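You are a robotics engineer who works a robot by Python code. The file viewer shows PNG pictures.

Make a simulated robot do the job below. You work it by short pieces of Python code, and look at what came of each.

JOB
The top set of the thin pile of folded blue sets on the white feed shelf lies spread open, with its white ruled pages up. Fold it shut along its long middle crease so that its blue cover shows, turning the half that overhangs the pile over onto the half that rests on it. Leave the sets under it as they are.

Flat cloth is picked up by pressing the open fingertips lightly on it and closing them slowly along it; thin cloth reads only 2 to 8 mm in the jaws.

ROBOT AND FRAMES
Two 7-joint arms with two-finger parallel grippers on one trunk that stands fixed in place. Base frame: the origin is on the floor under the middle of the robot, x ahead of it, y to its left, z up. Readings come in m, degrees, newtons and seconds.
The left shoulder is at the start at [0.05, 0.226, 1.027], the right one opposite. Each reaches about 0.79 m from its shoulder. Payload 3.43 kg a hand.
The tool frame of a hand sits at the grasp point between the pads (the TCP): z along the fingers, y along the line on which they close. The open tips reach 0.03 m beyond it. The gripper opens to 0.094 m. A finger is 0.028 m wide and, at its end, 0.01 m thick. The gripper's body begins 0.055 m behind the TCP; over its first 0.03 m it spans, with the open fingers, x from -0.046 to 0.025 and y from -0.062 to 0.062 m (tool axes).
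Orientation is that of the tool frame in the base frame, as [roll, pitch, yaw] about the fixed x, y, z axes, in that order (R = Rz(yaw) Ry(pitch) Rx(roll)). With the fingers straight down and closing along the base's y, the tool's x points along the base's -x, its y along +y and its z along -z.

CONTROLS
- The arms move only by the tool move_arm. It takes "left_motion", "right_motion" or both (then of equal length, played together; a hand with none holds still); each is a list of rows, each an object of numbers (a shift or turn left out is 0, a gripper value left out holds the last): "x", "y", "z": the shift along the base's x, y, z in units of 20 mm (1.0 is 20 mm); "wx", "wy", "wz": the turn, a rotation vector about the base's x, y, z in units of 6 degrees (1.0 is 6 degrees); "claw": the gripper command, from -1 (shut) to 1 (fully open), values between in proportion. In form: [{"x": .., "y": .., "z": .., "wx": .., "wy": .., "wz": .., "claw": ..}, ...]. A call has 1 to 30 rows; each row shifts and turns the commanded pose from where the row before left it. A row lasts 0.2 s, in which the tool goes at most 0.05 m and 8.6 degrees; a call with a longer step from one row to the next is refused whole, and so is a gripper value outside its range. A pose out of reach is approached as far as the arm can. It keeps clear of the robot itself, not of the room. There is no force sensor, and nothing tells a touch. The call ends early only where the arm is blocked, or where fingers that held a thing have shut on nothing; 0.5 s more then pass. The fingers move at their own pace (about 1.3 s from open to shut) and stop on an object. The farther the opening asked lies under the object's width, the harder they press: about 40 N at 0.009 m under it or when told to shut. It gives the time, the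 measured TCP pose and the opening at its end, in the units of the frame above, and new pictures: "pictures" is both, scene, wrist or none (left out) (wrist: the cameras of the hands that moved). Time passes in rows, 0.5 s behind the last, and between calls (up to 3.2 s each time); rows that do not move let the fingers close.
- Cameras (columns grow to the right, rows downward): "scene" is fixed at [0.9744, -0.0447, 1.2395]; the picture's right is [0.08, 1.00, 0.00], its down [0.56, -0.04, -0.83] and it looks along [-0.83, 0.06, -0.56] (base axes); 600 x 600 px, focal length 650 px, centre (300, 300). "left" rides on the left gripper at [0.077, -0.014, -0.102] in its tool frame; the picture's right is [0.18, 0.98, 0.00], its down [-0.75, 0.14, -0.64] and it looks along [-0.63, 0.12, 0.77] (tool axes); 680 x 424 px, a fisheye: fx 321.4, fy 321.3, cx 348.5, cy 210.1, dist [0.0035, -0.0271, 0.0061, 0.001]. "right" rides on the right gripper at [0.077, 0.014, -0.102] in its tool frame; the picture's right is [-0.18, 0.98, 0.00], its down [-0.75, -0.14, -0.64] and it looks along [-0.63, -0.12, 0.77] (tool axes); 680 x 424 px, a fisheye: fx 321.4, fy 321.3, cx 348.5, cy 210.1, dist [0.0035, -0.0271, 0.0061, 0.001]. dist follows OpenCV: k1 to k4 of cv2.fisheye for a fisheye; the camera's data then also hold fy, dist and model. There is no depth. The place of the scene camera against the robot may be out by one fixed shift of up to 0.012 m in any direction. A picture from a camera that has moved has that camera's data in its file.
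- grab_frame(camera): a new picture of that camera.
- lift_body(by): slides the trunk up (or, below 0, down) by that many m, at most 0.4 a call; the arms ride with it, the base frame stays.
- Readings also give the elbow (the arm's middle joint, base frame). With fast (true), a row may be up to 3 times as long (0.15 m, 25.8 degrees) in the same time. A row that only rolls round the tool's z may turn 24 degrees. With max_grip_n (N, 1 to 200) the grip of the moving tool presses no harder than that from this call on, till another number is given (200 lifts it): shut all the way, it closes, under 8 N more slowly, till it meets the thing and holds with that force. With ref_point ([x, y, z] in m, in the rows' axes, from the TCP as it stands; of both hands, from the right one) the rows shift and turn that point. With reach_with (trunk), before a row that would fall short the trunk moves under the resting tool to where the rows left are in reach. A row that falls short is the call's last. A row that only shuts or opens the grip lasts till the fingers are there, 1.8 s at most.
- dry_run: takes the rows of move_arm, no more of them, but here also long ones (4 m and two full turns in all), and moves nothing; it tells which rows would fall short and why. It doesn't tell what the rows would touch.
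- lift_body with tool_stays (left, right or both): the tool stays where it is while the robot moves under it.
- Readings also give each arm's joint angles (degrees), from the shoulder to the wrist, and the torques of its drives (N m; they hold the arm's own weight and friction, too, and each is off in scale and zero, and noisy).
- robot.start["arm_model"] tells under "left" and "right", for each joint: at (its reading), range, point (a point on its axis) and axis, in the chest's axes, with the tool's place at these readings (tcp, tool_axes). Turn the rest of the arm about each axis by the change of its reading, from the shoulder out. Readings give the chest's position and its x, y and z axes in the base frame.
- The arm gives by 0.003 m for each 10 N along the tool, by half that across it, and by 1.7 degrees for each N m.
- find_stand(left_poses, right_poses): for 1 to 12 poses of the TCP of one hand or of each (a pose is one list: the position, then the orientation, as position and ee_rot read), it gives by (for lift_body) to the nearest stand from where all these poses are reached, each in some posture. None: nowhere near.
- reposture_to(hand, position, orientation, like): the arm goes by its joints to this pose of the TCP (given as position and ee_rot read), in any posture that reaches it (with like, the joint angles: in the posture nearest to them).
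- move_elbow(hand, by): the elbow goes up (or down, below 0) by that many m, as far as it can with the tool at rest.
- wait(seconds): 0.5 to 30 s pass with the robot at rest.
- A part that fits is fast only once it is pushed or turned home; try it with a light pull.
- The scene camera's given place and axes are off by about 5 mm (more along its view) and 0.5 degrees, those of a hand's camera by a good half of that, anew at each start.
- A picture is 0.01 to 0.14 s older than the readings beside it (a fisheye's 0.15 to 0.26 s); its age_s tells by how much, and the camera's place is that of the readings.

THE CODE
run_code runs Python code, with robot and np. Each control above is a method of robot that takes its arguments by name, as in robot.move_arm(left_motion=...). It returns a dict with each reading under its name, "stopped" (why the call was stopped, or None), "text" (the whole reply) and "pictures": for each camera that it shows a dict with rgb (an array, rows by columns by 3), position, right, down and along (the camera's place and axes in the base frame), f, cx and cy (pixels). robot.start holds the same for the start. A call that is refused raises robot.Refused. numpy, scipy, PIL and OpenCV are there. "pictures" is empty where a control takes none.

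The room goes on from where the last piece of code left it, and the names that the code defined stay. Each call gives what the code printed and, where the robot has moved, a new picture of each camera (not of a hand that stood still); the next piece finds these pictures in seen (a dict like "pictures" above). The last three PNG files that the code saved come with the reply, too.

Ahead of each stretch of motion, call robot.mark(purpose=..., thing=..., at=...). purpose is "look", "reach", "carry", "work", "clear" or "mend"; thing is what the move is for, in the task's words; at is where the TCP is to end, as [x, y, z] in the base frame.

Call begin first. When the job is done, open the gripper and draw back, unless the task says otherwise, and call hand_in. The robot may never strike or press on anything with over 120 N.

Request:
begin()

```text
The code runs in /workdir/runs/start0.
time: 0.0
left_position: [0.5131, 0.2009, 0.961]
left_ee_rot: [-179.9, 0.0, 180.0]
left_gripper_width: 0.094
left_joint angles: [92.3, 35.1, -69.9, 81.3, -91.4, 111.4, -133.7]
left_joint torques: [12.4, -0.16, 4.08, -0.05, -0.06, 0.0, 0.09]
left_elbow: [0.3089, 0.3875, 1.0434]
right_position: [0.4172, -0.2217, 1.0128]
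right_ee_rot: [-179.9, 0.0, 179.9]
right_gripper_width: 0.094
right_joint angles: [100.6, 47.6, -70.2, 101.9, -76.1, 115.2, -121.2]
right_joint torques: [12.61, -1.79, 4.8, -2.73, 0.07, 0.01, -0.07]
right_elbow: [0.2634, -0.4364, 1.0748]
trunk travel left (down, up): [-0.055, 0.212]
chest position: [-0.0001, 0.0005, 1.0286]
chest axes: [[1.0, 0.0, 0.0], [0.0, 1.0, 0.0], [0.0, 0.0, 1.0]]
at 0 s; pictures: scene, right, left
```

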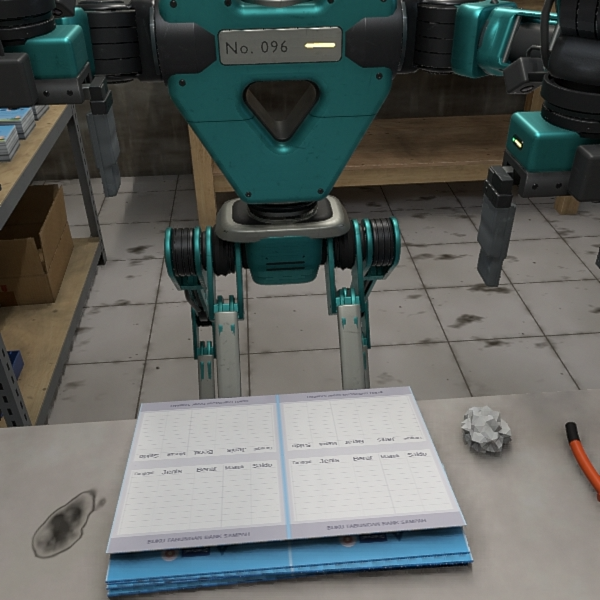

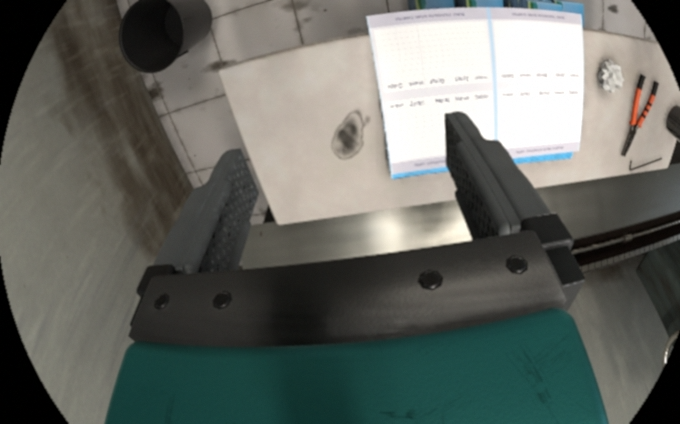

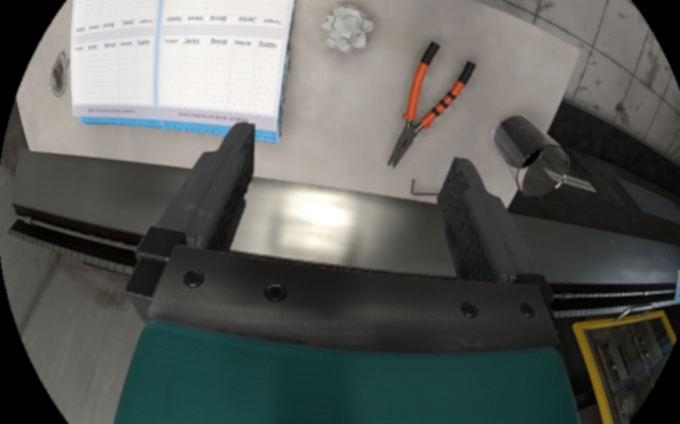

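```python
import cv2, json
from PIL import Image
S=robot.start
print(S.keys())
for k,p in S['pictures'].items():
    print(k,{a:(b if a!='rgb' else b.shape) for a,b in p.items()})
print(S['arm_model'])
def crop(p,box,s,name):
    im=Image.fromarray(p['rgb'] if isinstance(p,dict) else p).crop(box); im=im.resize((im.width*s,im.height*s),Image.BICUBIC); im.save(name)
P0=S['pictures']
crop(P0['scene'],(80,360,500,600),3,'a.png')
crop(P0['right'],(350,0,610,200),4,'b.png')
crop(P0['left'],(50,0,330,170),4,'c.png')
```

```text
dict_keys(['stopped', 'text', 'time', 'left_position', 'left_ee_rot', 'left_gripper_width', 'left_joint angles', 'left_joint torques', 'left_elbow', 'right_position', 'right_ee_rot', 'right_gripper_width', 'right_joint angles', 'right_joint torques', 'right_elbow', 'trunk travel left (down, up)', 'chest position', 'chest axes', 'pictures', 'arm_model'])
scene {'position': array([ 0.9744, -0.0447,  1.2395]), 'right': array([0.0759, 0.9971, 0.    ]), 'down': array([ 0.5561, -0.0423, -0.83  ]), 'along': array([-0.8276,  0.063 , -0.5578]), 'f': 649.6, 'cx': 300.0, 'cy': 300.0, 'age_s': 0.109, 'rgb': (600, 600, 3)}
right {'position': array([ 0.3414, -0.2067,  1.1154]), 'right': array([1.847e-01, 9.828e-01, 9.000e-04]), 'down': array([ 0.7537, -0.1423,  0.6416]), 'along': array([ 0.6307, -0.1178, -0.767 ]), 'f': 321.4, 'cx': 348.5, 'cy': 210.1, 'fy': 321.3, 'dist': array([ 0.0035, -0.0271,  0.0061,  0.001 ]), 'model': 'fisheye', 'age_s': 0.208, 'rgb': (424, 680, 3)}
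left {'position': array([0.4367, 0.1842, 1.0641]), 'right': array([-0.1843,  0.9829,  0.002 ]), 'down': array([0.7541, 0.1401, 0.6417]), 'along': array([ 0.6304,  0.1198, -0.7669]), 'f': 321.4, 'cx': 348.5, 'cy': 210.1, 'fy': 321.3, 'dist': array([ 0.0035, -0.0271,  0.0061,  0.001 ]), 'model': 'fisheye', 'age_s': 0.183, 'rgb': (424, 680, 3)}
{'left': {'at': [92.3, 35.05, -69.91, 81.3, -91.4, 111.44, -133.68], 'range': [[-66.0, 170.0], [-23.0, 147.0], [-147.0, 147.0], [2.0, 144.0], [-164.0, 164.0], [-115.0, 115.0], [-172.0, 172.0]], 'point': [[0.05, 0.1612, 0.0], [0.05, 0.2256, 0.0], [0.1245, 0.278, 0.003], [0.309, 0.3847, 0.0173], [0.3841, 0.3351, 0.0512], [0.5126, 0.2005, 0.1243], [0.5126, 0.2005, 0.0693]], 'axis': [[0.0, -1.0, 0.0], [-0.0401, 0.0, 0.9992], [-0.818, -0.5743, -0.0328], [0.2348, -0.2812, -0.9305], [-0.6428, 0.6731, -0.3656], [0.7232, 0.6907, 0.0], [0.0, 0.0001, 1.0]], 'slides': [False, False, False, False, False, False, False], 'tcp': [0.5126, 0.2005, -0.0657], 'tool_axes': [[-1.0, -0.0001, 0.0], [-0.0001, 1.0, -0.0001], [0.0, -0.0001, -1.0]]}, 'right': {'at': [100.62, 47.55, -70.22, 101.89, -76.12, 115.16, -121.22], 'range': [[-66.0, 170.0], [-23.0, 147.0], [-147.0, 147.0], [2.0, 144.0], [-164.0, 164.0], [-115.0, 115.0], [-172.0, 172.0]], 'point': [[0.05, -0.1612, 0.0], [0.05, -0.2256, 0.0], [0.1105, -0.2929, 0.0113], [0.2639, -0.4371, 0.047], [0.3237, -0.3761, 0.0913], [0.4177, -0.2215, 0.1763], [0.4176, -0.2215, 0.1213]], 'axis': [[0.0, -1.0, 0.0], [0.1843, 0.0, -0.9829], [0.6634, -0.7379, 0.1244], [-0.4189, -0.2284, 0.8788], [0.47, 0.7735, 0.4251], [-0.8547, 0.5191, 0.0005], [-0.0004, 0.0002, -1.0]], 'slides': [False, False, False, False, False, False, False], 'tcp': [0.4176, -0.2215, -0.0137], 'tool_axes': [[-1.0, 0.001, 0.0004], [0.001, 1.0, 0.0002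], [-0.0004, 0.0002, -1.0]]}}
at 0 s; pictures: a.png, b.png, c.png
```

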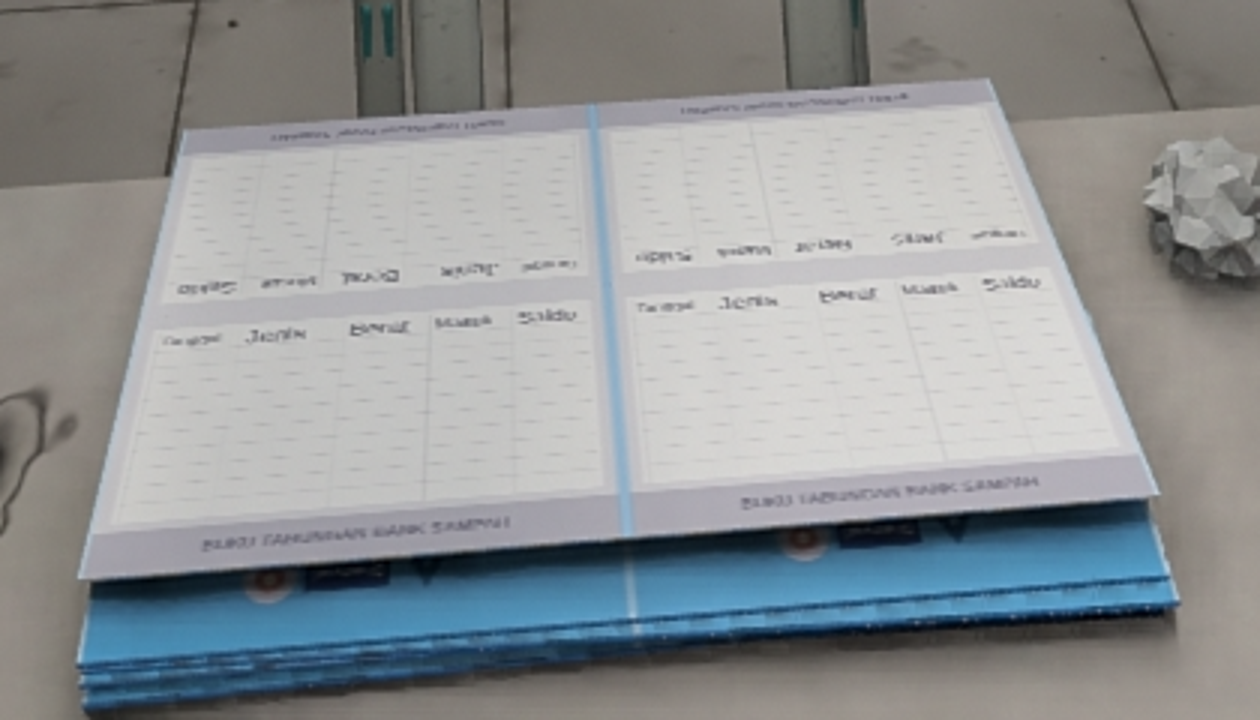

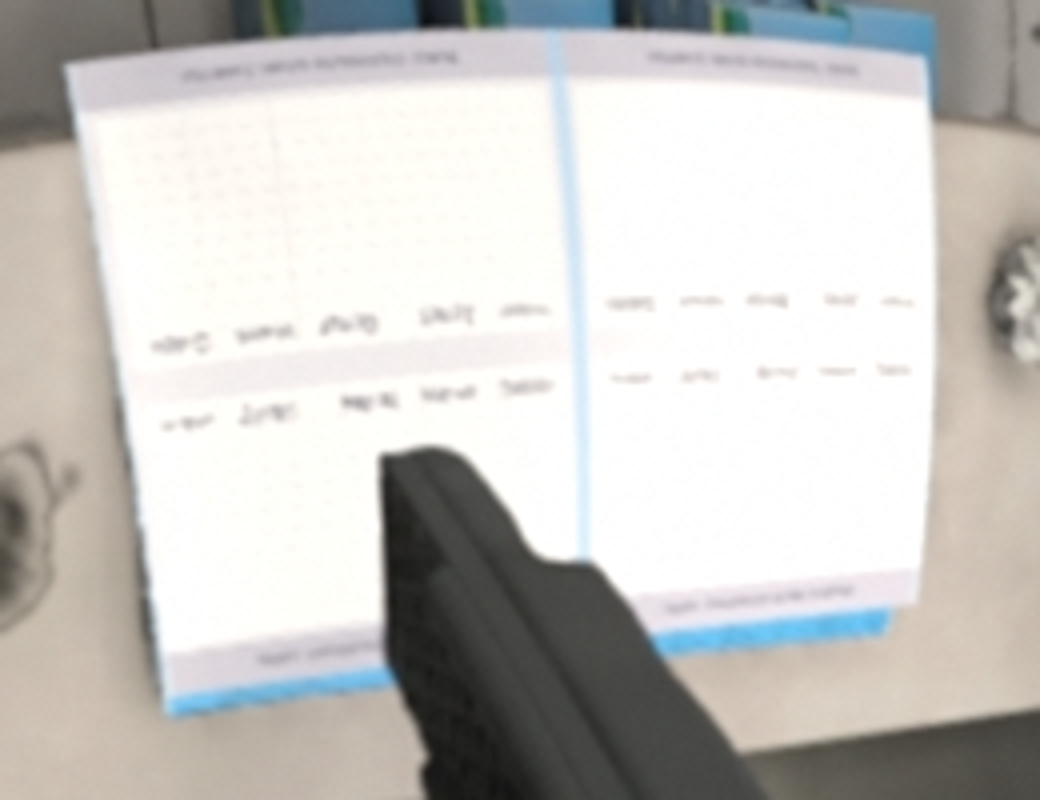

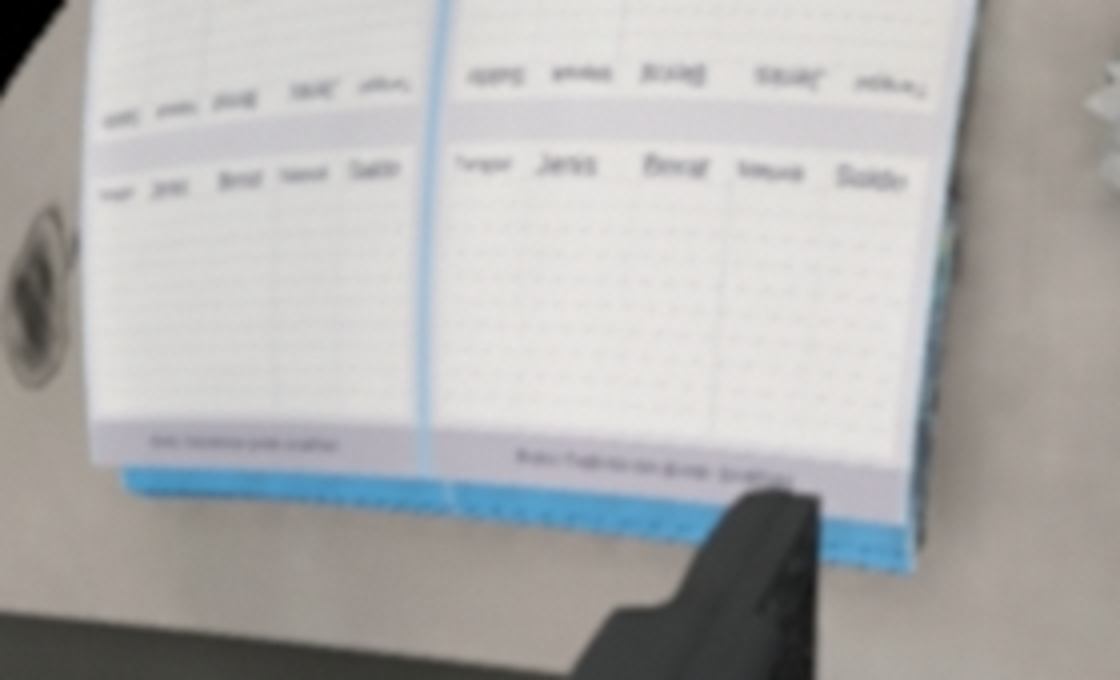

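```python
def ray(p,uv):
    u,v=uv
    if p.get('model')=='fisheye':
        K=np.array([[p['f'],0,p['cx']],[0,p['fy'],p['cy']],[0,0,1]])
        x,y=cv2.fisheye.undistortPoints(np.array([[[u,v]]],float),K,np.array(p['dist'],float))[0,0]
    else:
        x=(u-p['cx'])/p['f']; y=(v-p['cy'])/p['f']
    d=x*np.array(p['right'])+y*np.array(p['down'])+np.array(p['along'])
    return np.array(p['position']),d/np.linalg.norm(d)
def proj(p,X):
    d=np.array(X,float)-p['position']; c=np.array([d@p['right'],d@p['down'],d@p['along']])
    if p.get('model')=='fisheye':
        r=np.hypot(c[0],c[1]); th=np.arctan2(r,c[2]); k=p['dist']
        td=th*(1+k[0]*th**2+k[1]*th**4+k[2]*th**6+k[3]*th**8)
        return np.array([p['cx']+p['f']*td*c[0]/r,p['cy']+p['fy']*td*c[1]/r])
    return np.array([p['cx']+p['f']*c[0]/c[2],p['cy']+p['f']*c[1]/c[2]])
def tri(obs):
    A=np.zeros((3,3));b=np.zeros(3)
    for p,uv in obs:
        o,d=ray(p,uv);M=np.eye(3)-np.outer(d,d);A+=M;b+=M@o
    X=np.linalg.solve(A,b)
    return X,[np.round(proj(p,X)-uv,1) for p,uv in obs]
def onz(p,uv,z):
    o,d=ray(p,uv);return o+d*(z-o[2])/d[2]
np.set_printoptions(precision=4,suppress=True)
s,r,l=P0['scene'],P0['right'],P0['left']
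cs=lambda u,v:(80+u/3-.5,360+v/3-.5); cr=lambda u,v:(350+u/4-.5,v/4-.5); cl=lambda u,v:(50+u/4-.5,v/4-.5)
pts={'nearR':[(s,cs(184,130)),(r,cr(66,65))],
'nearL':[(s,cs(990,79)),(r,cr(926,57))],
'nearM':[(s,cs(592,104)),(r,cr(553,30))],
'farR':[(s,cs(79,579)),(r,cr(166,697)),(l,cl(93,463))],
'farL':[(s,cs(1159,494)),(r,cr(916,602)),(l,cl(912,526))],
'farM':[(s,cs(627,537)),(l,cl(427,479))],
'midM':[(s,cs(607,286)),(r,cr(579,346)),(l,cl(431,124))],
'midR':[(s,cs(140,318)),(r,cr(122,390)),(l,cl(84,160))],
'midL':[(s,cs(1062,253)),(r,cr(935,337)),(l,cl(946,136))],
'pileFarR':[(s,cs(79,664)),(r,cr(168,718)),(l,cl(124,488))],
'pileFarL':[(s,cs(1171,575)),(r,cr(888,628)),(l,cl(913,556))],
'BeratFR':[(s,cs(380,328)),(r,cr(370,402)),(l,cl(240,180))],
'BeratFL':[(s,cs(848,295)),(r,cr(777,372)),(l,cl(675,167))],
'BeratNR':[(s,cs(371,278)),(r,cr(350,325)),(l,cl(236,100))],
'BeratNL':[(s,cs(823,246)),(r,cr(768,299)),(l,cl(673,76))],
'stain':[(s,(62,527)),(r,(349,134)),(l,(59,73))],
'ball':[(s,(487,428)),(r,(610,75)),(l,(347,28))],
'pliers':[(s,(571,424)),(r,(642,75)),(l,(435,43))],
}
for k,v in pts.items(): print(k,*tri(v))
```

```text
nearR [ 0.3821 -0.1919  0.701 ] [array([-0.2,  0.1]), array([ 0.3, -0.1])]
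nearL [0.3818 0.1318 0.7012] [array([-3.4,  3.1]), array([ 3.3, -0.3])]
nearM [ 0.382  -0.0305  0.7019] [array([-2.1,  1.3]), array([ 2.1, -0.5])]
farR [ 0.6073 -0.1912  0.7267] [array([-0.5,  2.2]), array([1.3, 1.2]), array([-0.9, -2. ])]
farL [0.6059 0.1335 0.7297] [array([-3.9,  3.8]), array([2.9, 1.4]), array([ 0.2, -2.4])]
farM [ 0.6079 -0.0264  0.7327] [array([0.9, 0.5]), array([-0.6, -0.2])]
midM [ 0.4943 -0.0295  0.7148] [array([-1.9,  3. ]), array([2.7, 1.5]), array([-0.8, -3. ])]
midR [ 0.4937 -0.1911  0.7118] [array([0.3, 2.7]), array([1.3, 1.7]), array([-1.3, -2.5])]
midL [0.4937 0.1309 0.7174] [array([-4.9,  3.3]), array([3.2, 1.6]), array([ 1.6, -2.3])]
pileFarR [ 0.6258 -0.1908  0.7125] [array([-0.9,  2.1]), array([1.4, 0.7]), array([-0.8, -1.5])]
pileFarL [0.6251 0.1324 0.716 ] [array([-5.2,  4.2]), array([3.3, 0.4]), array([ 0.1, -0.9])]
BeratFR [ 0.5079 -0.1077  0.7155] [array([-0.8,  2.8]), array([2. , 1.5]), array([-1.2, -2.8])]
BeratFL [0.5074 0.0535 0.7172] [array([-2.9,  3.3]), array([3. , 1.6]), array([-0.1, -3.1])]
BeratNR [ 0.481  -0.1121  0.7115] [array([-0.5,  2.8]), array([1.9, 1.5]), array([-1.3, -2.8])]
BeratNL [0.4806 0.0493 0.7136] [array([-2.2,  3.4]), array([2.9, 1.9]), array([-0.3, -3.8])]
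stain [ 0.55   -0.2461  0.6934] [array([2.7, 1. ]), array([-0.9,  2. ]), array([-0.4, -1.6])]
ball [0.4777 0.1932 0.7176] [array([-6.2,  5.1]), array([4.1, 2.1]), array([ 2.1, -2.7])]
pliers [0.4741 0.2906 0.7112] [array([-7.2,  6.1]), array([3.9, 1.7]), array([ 2.6, -1.3])]
at 0 s; pictures: none, as the robot has not moved
```

```python
def avg(cam,n=5):
    fr=[robot.grab_frame(camera=cam)['pictures'][cam] for i in range(n)]
    p=dict(fr[-1]); p['rgb']=np.mean([f['rgb'].astype(float) for f in fr],0).round().astype(np.uint8); return p
A0={c:avg(c,4) for c in ['scene','right','left']}
crop(A0['scene'],(0,0,600,600),2,'a.png')
crop(A0['right'],(180,0,680,260),3,'b.png')
crop(A0['left'],(0,0,680,300),2,'c.png')
print(robot.grab_frame(camera='scene')['text'])
```

```text
taken
at 0 s; pictures: a.png, b.png, c.png
```

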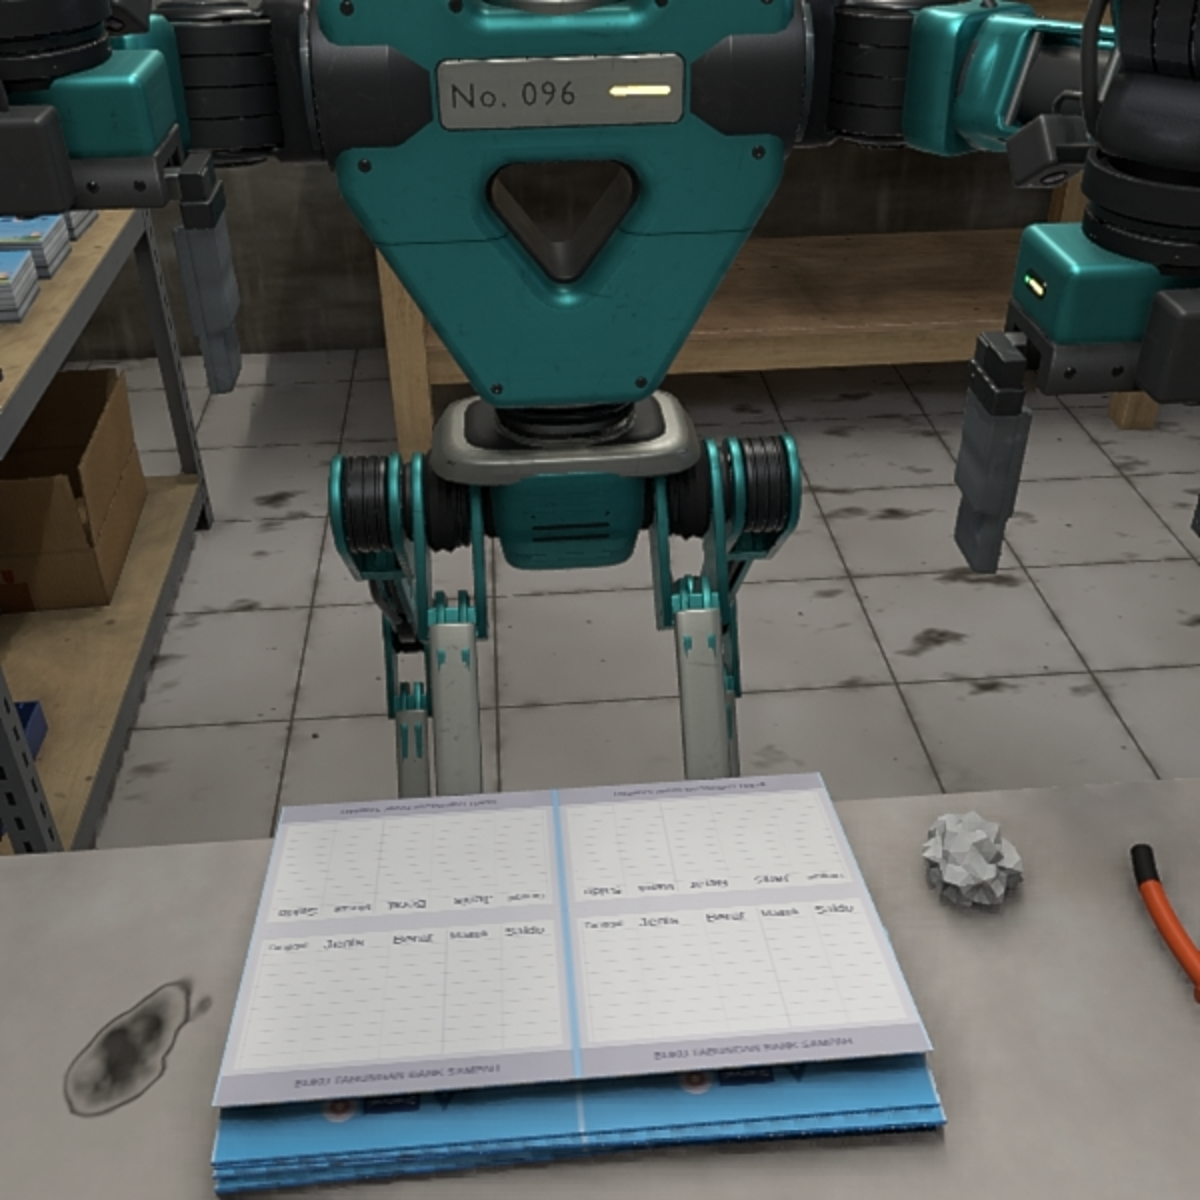

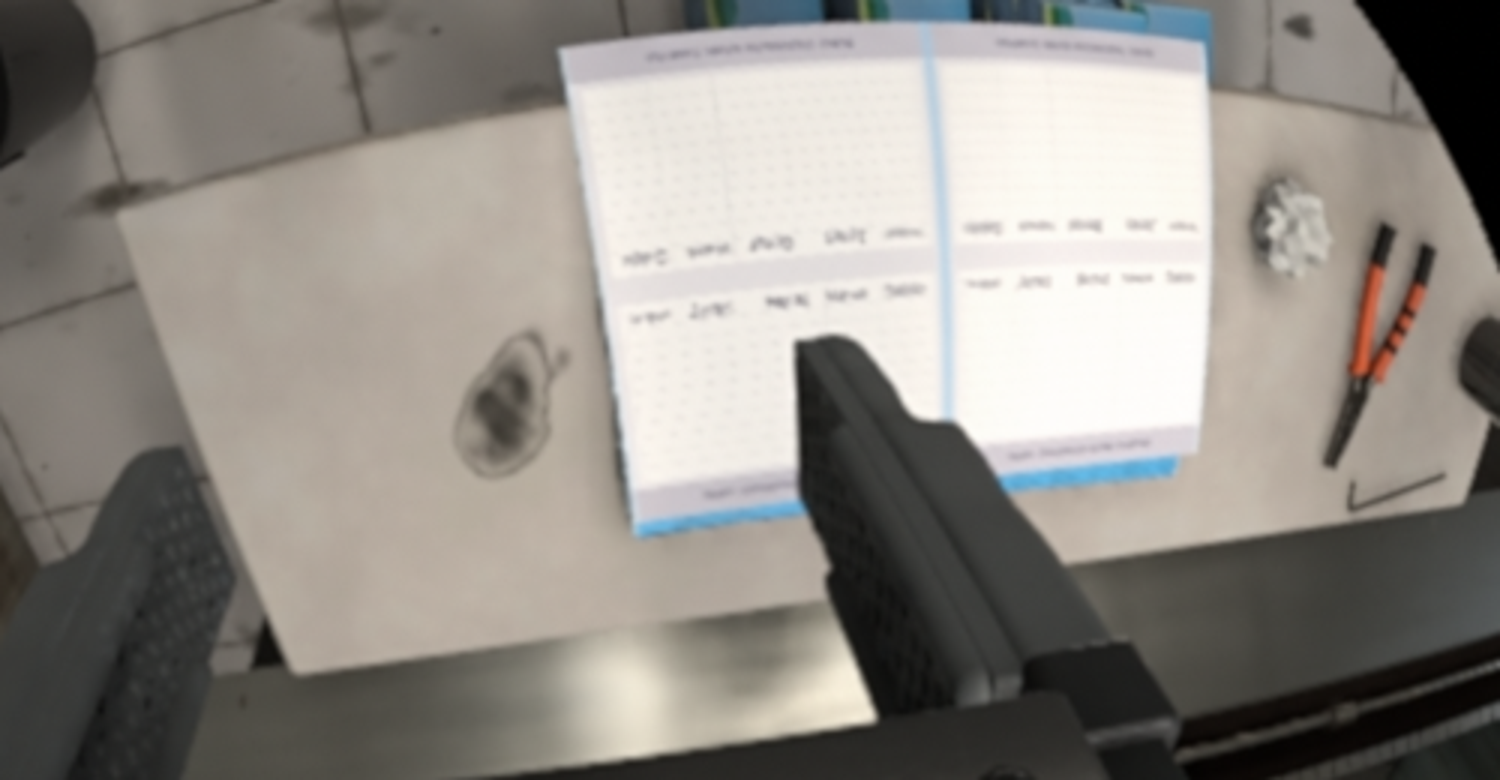

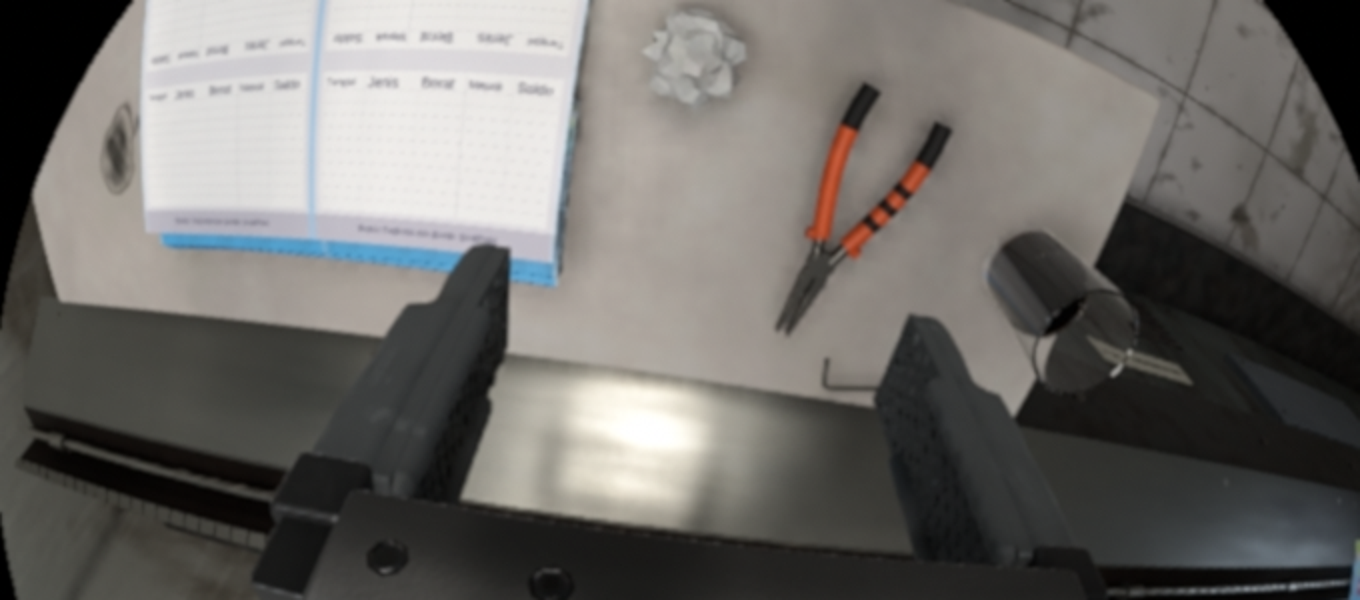

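```python
from scipy.optimize import least_squares
from scipy.spatial.transform import Rotation as Rot
s2=lambda u,v:(u/2-.5,v/2-.5); r3=lambda u,v:(180+u/3-.5,v/3-.5)
nm={id(s):'s',id(r):'r',id(l):'l'}
obs={k:[(nm[id(p)],uv) for p,uv in v] for k,v in pts.items() if k not in('stain','ball','pliers')}
obs['dot']=[('s',s2(204,1004)),('r',r3(562,357))]
obs['stain']=[('s',s2(120,1048)),('r',r3(505,408)),('l',s2(117,150))]
obs['keyc']=[('r',r3(1352,508)),('l',s2(826,386))]
obs['keyt']=[('r',r3(1353,482)),('l',s2(827,359))]
obs['pl1']=[('s',s2(1140,848)),('r',r3(1388,225)),('l',s2(872,87))]
obs['pl2']=[('r',r3(1429,245)),('l',s2(943,126))]
obs['pltip']=[('r',r3(1330,466)),('l',s2(783,332))]
obs['shFL']=[('r',r3(1467,503)),('l',s2(1016,417))]
obs['shFR']=[('r',r3(296,675)),('l',s2(60,301))]
obs['floordot']=[('s',s2(315,735)),('r',r3(436,30))]
cams={'s':s,'r':r,'l':l}
def adj(p,v):
    R=Rot.from_rotvec(v[3:]).as_matrix(); q=dict(p); q['position']=p['position']+v[:3]
    for k in('right','down','along'): q[k]=R@p[k]
    return q
keys=list(obs)
X0=np.array([tri([(cams[c],uv) for c,uv in obs[k]])[0] for k in keys])
def res(v):
    C={c:adj(cams[c],v[6*i:6*i+6]) for i,c in enumerate('srl')}
    zs=v[18]; X=dict(zip(keys,v[19:].reshape(-1,3))); out=[]
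    for k in keys:
        for c,uv in obs[k]: out+=list((proj(C[c],X[k])-uv)/0.6)
    out+=list(v[0:3]/0.007)+list(v[3:6]/0.007)
    for i in(6,12): out+=list(v[i:i+3]/0.002)+list(v[i+3:i+6]/0.004)
    for k in('dot','stain','shFL','shFR'): out.append((X[k][2]-zs)/0.0005)
    for k in('keyc','keyt'): out.append((X[k][2]-zs-0.0015)/0.001)
    out.append(X['floordot'][2]/0.001)
    for a,b in(('nearR','nearL'),('farR','farL'),('midR','midL'),('pileFarR','pileFarL'),('farM','farL')): out.append((X[a][2]-X[b][2])/0.0005)
    # finger tips seen by the scene camera
    out+=list((proj(C['s'],np.array(S['left_position'])+[0,-0.052,-0.03])-s2(977,558))/2.5)
    out+=list((proj(C['s'],np.array(S['right_position'])+[0,0.052,-0.03])-s2(225,383))/2.5)
    return np.array(out)
f=least_squares(res,np.r_[np.zeros(18),0.7,X0.ravel()],x_scale=0.01)
v=f.x; print(f.cost,len(f.fun),v[:18].reshape(3,6),'shelf z',v[18],f.fun[-4:])
cov=np.linalg.inv(f.jac.T@f.jac); sd=np.sqrt(np.diag(cov))
X=dict(zip(keys,v[19:].reshape(-1,3)))
for k,e in zip(keys,sd[19:].reshape(-1,3)): print(k,X[k],e)
C={c:adj(cams[c],v[6*i:6*i+6]) for i,c in enumerate('srl')}; camv=v[:18].reshape(3,6); zs=v[18]
for uv in[(0,856),(272,838),(835,800),(1199,778)]: print('edge s',onz(C['s'],s2(*uv),zs))
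for uv in[(118,212),(370,135),(562,104),(1215,92),(1420,126)]: print('edge r',onz(C['r'],r3(*uv),zs))
print('edge l',onz(C['l'],s2(1160,98),zs))
print('pile bottom',onz(C['s'],cs(88,715),zs),onz(C['s'],cs(1175,612),zs))
```

```text
9332.260077888172 160 [[-0.1286  0.0004  0.1742 -0.0172 -0.3944  0.0068]
 [ 0.0031 -0.0493  0.008  -0.039   0.0989 -0.0273]
 [-0.0028  0.0539 -0.0471  0.0278  0.0209 -0.0039]] shelf z 0.47115521028516055 [-3.0161 -0.2554  5.2819 -6.1728]
nearR [ 0.3649 -0.2649  0.4206] [0.0024 0.0021 0.0036]
nearL [0.3713 0.2008 0.422 ] [0.0024 0.0022 0.0036]
nearM [ 0.3699 -0.0268  0.427 ] [0.0023 0.0018 0.004 ]
farR [ 0.6479 -0.2622  0.5613] [0.0021 0.0019 0.0027]
farL [0.6477 0.1842 0.5626] [0.002  0.0017 0.0026]
farM [ 0.6469 -0.0339  0.5629] [0.002  0.0015 0.0027]
midM [ 0.5131 -0.0396  0.5176] [0.0019 0.0015 0.0029]
midR [ 0.5114 -0.2622  0.5113] [0.002  0.002  0.0028]
midL [0.5123 0.1797 0.5122] [0.002  0.0017 0.0028]
pileFarR [ 0.6754 -0.2653  0.5354] [0.0022 0.002  0.0028]
pileFarL [0.675  0.1868 0.5365] [0.0021 0.0018 0.0028]
BeratFR [ 0.5293 -0.1469  0.5182] [0.002  0.0017 0.0029]
BeratFL [0.5295 0.0731 0.5257] [0.0019 0.0015 0.0029]
BeratNR [ 0.496  -0.1533  0.5045] [0.002  0.0017 0.003 ]
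BeratNL [0.4963 0.0672 0.5133] [0.0019 0.0016 0.003 ]
dot [ 0.5551 -0.3001  0.4713] [0.0022 0.0021 0.0032]
stain [ 0.5846 -0.3538  0.4721] [0.0022 0.0023 0.0032]
keyc [0.7906 0.4591 0.4719] [0.0033 0.0033 0.0034]
keyt [0.7586 0.4503 0.4718] [0.0031 0.0032 0.0034]
pl1 [0.4859 0.4038 0.4962] [0.0022 0.0026 0.0036]
pl2 [0.4989 0.4753 0.5023] [0.0024 0.0039 0.0054]
pltip [0.735  0.3982 0.4731] [0.0036 0.0033 0.0054]
shFL [0.7994 0.7066 0.4707] [0.0037 0.005  0.0033]
shFR [ 0.7943 -0.577   0.4709] [0.0034 0.0037 0.0033]
floordot [ 0.1591 -0.342   0.0074] [0.0037 0.003  0.001 ]
edge s [ 0.4306 -0.4672  0.4712]
edge s [ 0.4286 -0.261   0.4712]
edge s [0.4238 0.1801 0.4712]
edge s [0.4228 0.4755 0.4712]
edge r [ 0.3751 -0.5857  0.4712]
edge r [ 0.3747 -0.393   0.4712]
edge r [ 0.3815 -0.2655  0.4712]
edge r [0.3963 0.2289 0.4712]
edge r [0.4009 0.4892 0.4712]
edge l [0.3851 0.7181 0.4712]
pile bottom [ 0.6834 -0.2779  0.4712] [0.672  0.2138 0.4712]
at 0 s; pictures: none, as the robot has not moved
```

```python
for k in('floordot','shFR','shFL'): print(k,tri([(cams[c],uv) for c,uv in obs[k]]))
keys=[k for k in obs if k not in('floordot','shFR','shFL')]
X0=np.array([tri([(cams[c],uv) for c,uv in obs[k]])[0] for k in keys])
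def res(v):
    C={c:adj(cams[c],v[6*i:6*i+6]) for i,c in enumerate('srl')}
    zs=v[18]; X=dict(zip(keys,v[19:].reshape(-1,3))); out=[]
    for k in keys:
        for c,uv in obs[k]: out+=list((proj(C[c],X[k])-uv)/0.6)
    out+=list(v[0:3]/0.007)+list(v[3:6]/0.007)
    for i in(6,12): out+=list(v[i:i+3]/0.002)+list(v[i+3:i+6]/0.004)
    for k in('dot','stain'): out.append((X[k][2]-zs)/0.0005)
    for k in('keyc','keyt'): out.append((X[k][2]-zs-0.0015)/0.001)
    for a,b in(('nearR','nearL'),('farR','farL'),('midR','midL'),('pileFarR','pileFarL'),('farM','farL')): out.append((X[a][2]-X[b][2])/0.0005)
    out+=list((proj(C['s'],np.array(S['left_position'])+[0,-0.052,-0.03])-s2(977,558))/2.5)
    out+=list((proj(C['s'],np.array(S['right_position'])+[0,0.052,-0.03])-s2(225,383))/2.5)
    return np.array(out)
f=least_squares(res,np.r_[np.zeros(18),0.7,X0.ravel()],x_scale=0.01,loss='soft_l1')
v=f.x; print(f.cost,len(f.fun),v[:18].reshape(3,6),'shelf z',v[18],f.fun[-4:])
cov=np.linalg.inv(f.jac.T@f.jac); sd=np.sqrt(np.diag(cov))
X=dict(zip(keys,v[19:].reshape(-1,3)))
for k,e in zip(keys,sd[19:].reshape(-1,3)): print(k,X[k],e)
C={c:adj(cams[c],v[6*i:6*i+6]) for i,c in enumerate('srl')}; camv=v[:18].reshape(3,6); zs=v[18]
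for uv in[(0,856),(272,838),(835,800),(1199,778)]: print('edge s',onz(C['s'],s2(*uv),zs))
for uv in[(118,212),(370,135),(562,104),(1215,92),(1420,126)]: print('edge r',onz(C['r'],r3(*uv),zs))
print('edge l',onz(C['l'],s2(1160,98),zs))
print('pile bottom',onz(C['s'],cs(88,715),zs),onz(C['s'],cs(1175,612),zs))
```

```text
floordot (array([ 0.3582, -0.2042,  0.735 ]), [array([-28.1,   1.8]), array([28.3, -9. ])])
shFR (array([ 0.7054, -0.406 ,  0.6885]), [array([0.1, 1.3]), array([ 0.2, -1.1])])
shFL (array([0.6968, 0.5007, 0.6896]), [array([ 0.1, -1.7]), array([-0.8,  2.2])])
22.844551551603992 145 [[-0.0083 -0.     -0.0125 -0.012  -0.004  -0.0069]
 [ 0.0015  0.0001  0.0006  0.0013 -0.0007  0.0019]
 [-0.003   0.0002  0.0005 -0.0022  0.0012 -0.0027]] shelf z 0.6979438079475969 [-0.4026 -0.4856  0.6177 -0.0949]
nearR [ 0.3844 -0.1915  0.6965] [0.0026 0.0018 0.003 ]
nearL [0.385  0.1306 0.6964] [0.0027 0.0019 0.0029]
nearM [ 0.3849 -0.0304  0.6968] [0.0026 0.0015 0.003 ]
farR [ 0.6067 -0.1914  0.727 ] [0.0024 0.0019 0.0026]
farL [0.6068 0.1306 0.727 ] [0.0025 0.0018 0.0026]
farM [ 0.6074 -0.0309  0.727 ] [0.0024 0.0015 0.0026]
midM [ 0.4949 -0.0309  0.712 ] [0.0023 0.0014 0.0027]
midR [ 0.4936 -0.1914  0.7114] [0.0024 0.0018 0.0027]
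midL [0.4943 0.1298 0.7116] [0.0025 0.0019 0.0027]
pileFarR [ 0.6249 -0.1909  0.713 ] [0.0025 0.0019 0.0027]
pileFarL [0.6251 0.1301 0.713 ] [0.0025 0.0017 0.0027]
BeratFR [ 0.5082 -0.1087  0.7138] [0.0023 0.0015 0.0027]
BeratFL [0.5082 0.0517 0.7136] [0.0024 0.0014 0.0026]
BeratNR [ 0.4812 -0.1131  0.7095] [0.0024 0.0015 0.0027]
BeratNL [0.4814 0.0476 0.7098] [0.0024 0.0014 0.0027]
dot [ 0.527  -0.2135  0.698 ] [0.0025 0.0019 0.0028]
stain [ 0.5495 -0.248   0.6978] [0.0025 0.003  0.0028]
keyc [0.6839 0.3241 0.6997] [0.0032 0.003  0.003 ]
keyt [0.6617 0.3176 0.6994] [0.0031 0.0029 0.003 ]
pl1 [0.4737 0.2896 0.7058] [0.0026 0.0024 0.0029]
pl2 [0.4843 0.3383 0.704 ] [0.0028 0.0032 0.004 ]
pltip [0.6436 0.2804 0.7038] [0.0032 0.0028 0.0039]
edge s [ 0.4116 -0.3465  0.6979]
edge s [ 0.4117 -0.1942  0.6979]
edge s [0.4112 0.1336 0.6979]
edge s [0.4131 0.3544 0.6979]
edge r [ 0.4097 -0.3979  0.6979]
edge r [ 0.4063 -0.2764  0.6979]
edge r [ 0.4087 -0.1944  0.6979]
edge r [0.4105 0.1369 0.6979]
edge r [0.4093 0.3199 0.6979]
edge l [0.4085 0.4873 0.6979]
pile bottom [ 0.6316 -0.1897  0.6979] [0.6275 0.1326 0.6979]
at 0 s; pictures: none, as the robot has not moved
```

```python
def Rtool(th,yaw=0):
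    t=np.radians(th); z=np.array([np.cos(t),0,-np.sin(t)]); x=np.array([0,1.,0]); y=np.cross(z,x)
    R=np.c_[x,y,z]
    return R@Rot.from_euler('y',yaw,degrees=True).as_matrix()
def pose_of(rd,h='right'):
    return np.array(rd[h+'_position'],float),Rot.from_euler('xyz',rd[h+'_ee_rot'],degrees=True).as_matrix()
def mkrows(cur,poses):
    p,R=cur; rows=[]
    for q in poses:
        d=(q[0]-p)/0.02; w=Rot.from_matrix(q[1]@R.T).as_rotvec(degrees=True)/6
        row=dict(x=float(d[0]),y=float(d[1]),z=float(d[2]),wx=float(w[0]),wy=float(w[1]),wz=float(w[2]))
        if len(q)>2 and q[2] is not None: row['claw']=float(np.clip(q[2]/0.094*2-1,-1,1))
        rows.append(row); p,R=q[0],q[1]
    return rows
H=np.array([0.495,-0.035,0.715])
def arc(th,rad=0.124,y=-0.035):
    R=Rtool(th); p=H-rad*R[:,2]; p[1]=y; return p,R
cur=pose_of(S)
print(Rtool(0))
for th0 in(0,15,25):
    R=Rtool(th0); g=np.array([0.402,-0.035,0.695])-0.03*R[:,2]
    ps=[(g+[-0.04,0,0.0],R),(g,R)]+[arc(t) for t in(th0,45,70,90,100,105,110,115)]
    o=robot.dry_run(right_motion=mkrows(cur,ps)); print(th0,o['text']); print(o.keys())
```

```text
[[0. 0. 1.]
 [1. 0. 0.]
 [0. 1. 0.]]
0 right hand would fall short: row 1, 2, 3, 4, 10 (row 1: joint 4 at its end (1 is at the shoulder); short by 0.217 m and 69.0 degrees; no clear posture reaches the last pose from here; it does with the tool turned by [19.0, -21.0, -9.0] degrees about the base axes; with reach_with the robot looks for a place from which the rows are in reach)
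dict_keys(['stopped', 'text', 'right hand would fall short', 'pictures'])
15 right hand would fall short: row 1, 2, 3, 4, 10 (row 1: joint 4 at its end (1 is at the shoulder); short by 0.191 m and 58.0 degrees; no clear posture reaches the last pose from here; it does with the tool turned by [19.0, -21.0, -9.0] degrees about the base axes; with reach_with the robot looks for a place from which the rows are in reach)
dict_keys(['stopped', 'text', 'right hand would fall short', 'pictures'])
25 right hand would fall short: row 1, 10 (row 1: joint 4 at its end (1 is at the shoulder); short by 0.159 m and 47.0 degrees; no clear posture reaches the last pose from here; it does with the tool turned by [19.0, -21.0, -9.0] degrees about the base axes; with reach_with the robot looks for a place from which the rows are in reach)
dict_keys(['stopped', 'text', 'right hand would fall short', 'pictures'])
at 0 s; pictures: scene
```

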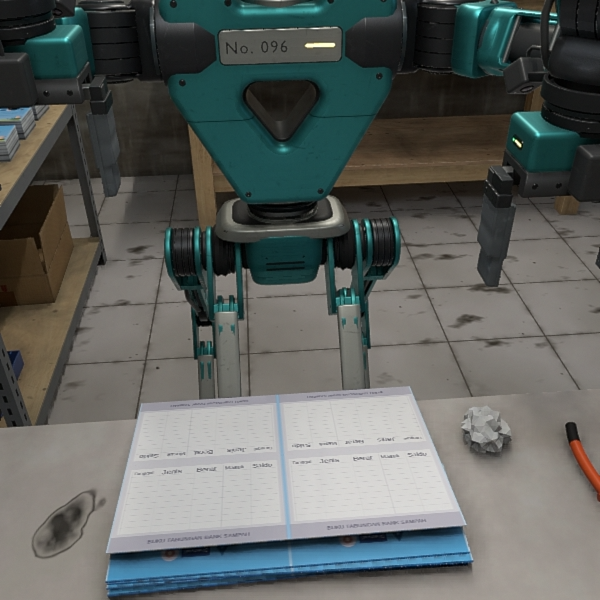

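```python
Y=-0.045
def from_tip(tx,tz,th,w,y=None):
    R=Rtool(th); return np.array([tx,Y if y is None else y,tz])-0.03*R[:,2]+w/2*R[:,1],R,w
def ease(n,a=0.25):
    t=(np.arange(n)+.5)/n; v=np.minimum(1,np.minimum(t,1-t)/a); return np.cumsum(v)/v.sum()
def chk(rows):
    print(len(rows),'max step',max(20*np.linalg.norm([q['x'],q['y'],q['z']]) for q in rows),'max turn',max(6*np.linalg.norm([q['wx'],q['wy'],q['wz']]) for q in rows))
pre=from_tip(0.364,0.683,30,0.06)
ps=[]
for u in ease(20):
    a=1-(1-u)**1.35
    p=cur[0]+(pre[0]-cur[0])*a; p[0]=cur[0][0]+(pre[0][0]-cur[0][0])*u**1.5
    th=90-60*u**1.6
    R=Rtool(th)@Rot.from_euler('z',-90*(1-a),degrees=True).as_matrix()
    ps.append((p,R,0.094-0.034*min(1,u*1.5)))
    w=p-0.19*R[:,2]; print(p,round(th),np.round(np.linalg.norm(w-[0.05,-0.226,1.028]),3))
rows1=mkrows(cur,ps); chk(rows1); ps1=ps
print(robot.dry_run(right_motion=rows1)['text'])
more=[from_tip(0.402,0.678,30,0.06),from_tip(0.402,0.71,30,0.06)]+[arc(t,0.121,Y) for t in(30,45,60,75,90,100,106)]
print(robot.dry_run(right_motion=mkrows(cur,ps+more))['text'])
```

```text
[ 0.4172 -0.2201  1.0102] 90 0.406
[ 0.4169 -0.2154  1.0025] 90 0.402
[ 0.4163 -0.2075  0.9897] 89 0.395
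[ 0.415  -0.1967  0.972 ] 88 0.385
[ 0.4128 -0.1831  0.9498] 87 0.371
[ 0.41   -0.1684  0.9257] 84 0.356
[ 0.4067 -0.1542  0.9024] 81 0.341
[ 0.403  -0.1404  0.8799] 78 0.327
[ 0.3989 -0.1271  0.8581] 74 0.314
[ 0.3945 -0.1143  0.8373] 70 0.302
[ 0.3898 -0.1021  0.8174] 66 0.292
[ 0.3849 -0.0906  0.7985] 61 0.285
[ 0.3796 -0.0798  0.7808] 56 0.282
[ 0.3741 -0.0698  0.7645] 51 0.282
[ 0.3684 -0.0607  0.7497] 45 0.286
[ 0.363  -0.0536  0.7381] 40 0.293
[ 0.3587 -0.049   0.7305] 36 0.3
[ 0.3556 -0.0463  0.7261] 33 0.305
[ 0.3537 -0.0452  0.7243] 31 0.308
[ 0.353 -0.045  0.724] 30 0.309
20 max step 28.326842749240917 max turn 7.875931629293099
every row is in reach
every row is in reach
at 0 s; pictures: scene
```

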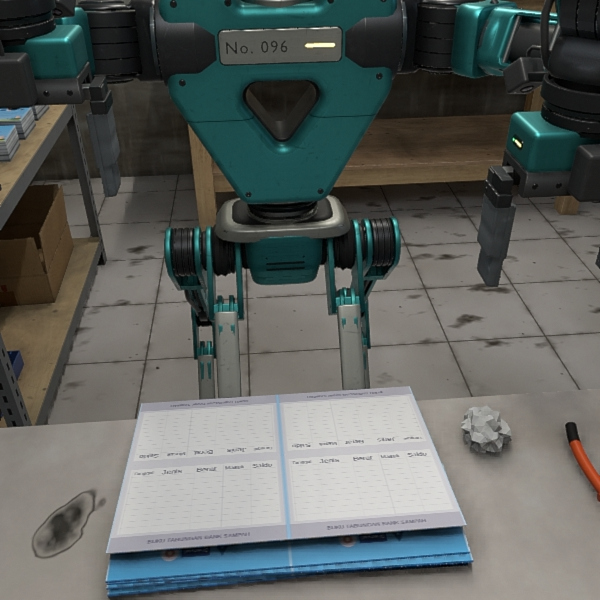

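```python
robot.mark(purpose="reach",thing="overhanging half of the open top set",at=[float(a) for a in pre[0]])
o=robot.move_arm(right_motion=rows1); print(o['text']); last=o
```

```text
time: 4.5
left_position: [0.5131, 0.2009, 0.961]
left_ee_rot: [-179.9, 0.0, 180.0]
left_gripper_width: 0.094
left_joint angles: [92.3, 35.0, -69.9, 81.3, -91.4, 111.4, -133.7]
left_joint torques: [12.08, 0.19, 3.71, 0.11, -0.04, 0.02, 0.1]
left_elbow: [0.3089, 0.3875, 1.0434]
right_position: [0.3519, -0.0449, 0.7257]
right_ee_rot: [119.9, 0.1, 90.2]
right_gripper_width: 0.0588
right_joint angles: [85.4, 2.1, -136.4, 126.0, -163.8, 105.2, 52.9]
right_joint torques: [10.38, -0.84, 2.61, 0.33, -0.49, 0.8, -0.03]
right_elbow: [0.3535, -0.2223, 0.9857]
right joints allow a turn about the tool's z of: [120.0, -240.0]
trunk travel left (down, up): [-0.055, 0.212]
chest position: [-0.0001, 0.0005, 1.0286]
chest axes: [[1.0, 0.0, 0.0], [0.0, 1.0, 0.0], [0.0, 0.0, 1.0]]
at 4 s; pictures: scene, right
```

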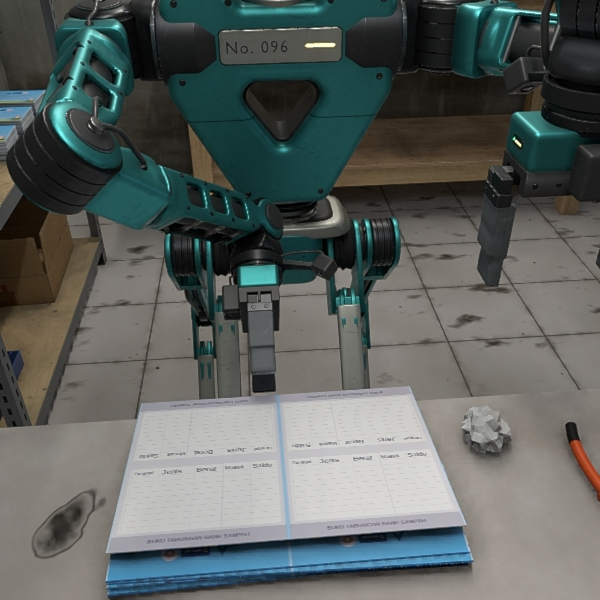

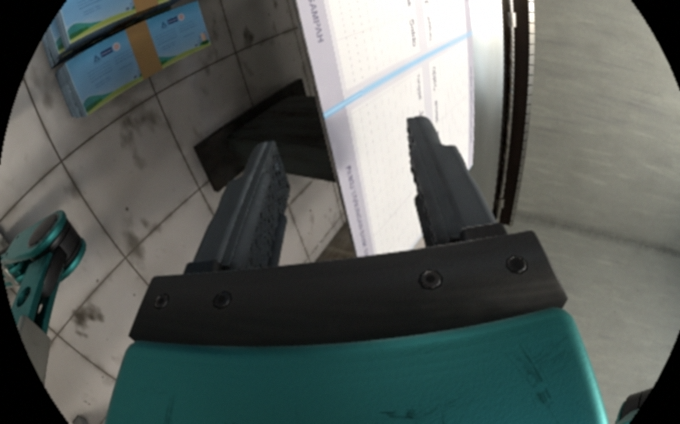

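```python
r1=avg('right',3); s1=avg('scene',2)
def fixs(p): return adj(p,camv[0])
def overlay(p,box,sc,name,lines=(),points=()):
    im=Image.fromarray(p['rgb']).crop(box); im=np.array(im.resize((im.width*sc,im.height*sc),Image.BICUBIC))
    f=lambda Q:tuple(np.round((proj(p,Q)+.5-box[:2])*sc).astype(int).tolist())
    for a,b,c in lines:
        for t in np.linspace(0,1,40): cv2.circle(im,f(np.array(a)*(1-t)+np.array(b)*t),1,c,-1)
    for q in points: cv2.circle(im,f(q),4,(255,0,0),1)
    Image.fromarray(im).save(name)
p,R=pose_of(last)
tips=[p+0.03*R[:,2]+sy*0.0294*R[:,1]+sx*0.014*R[:,0] for sy in(-1,1) for sx in(-1,1)]
L=[(X['nearR'],X['nearL'],(255,0,0)),(X['midR'],X['midL'],(255,0,0)),(X['farR'],X['farL'],(255,0,0)),([.41,-.4,.698],[.41,.4,.698],(0,200,0))]
overlay(r1,(200,0,560,280),4,'a.png',L,tips+[X['nearM'],X['midM'],X['farM']])
overlay(fixs(s1),(180,240,360,420),5,'b.png',L,tips)
```

```text
at 4 s; pictures: a.png, b.png
```

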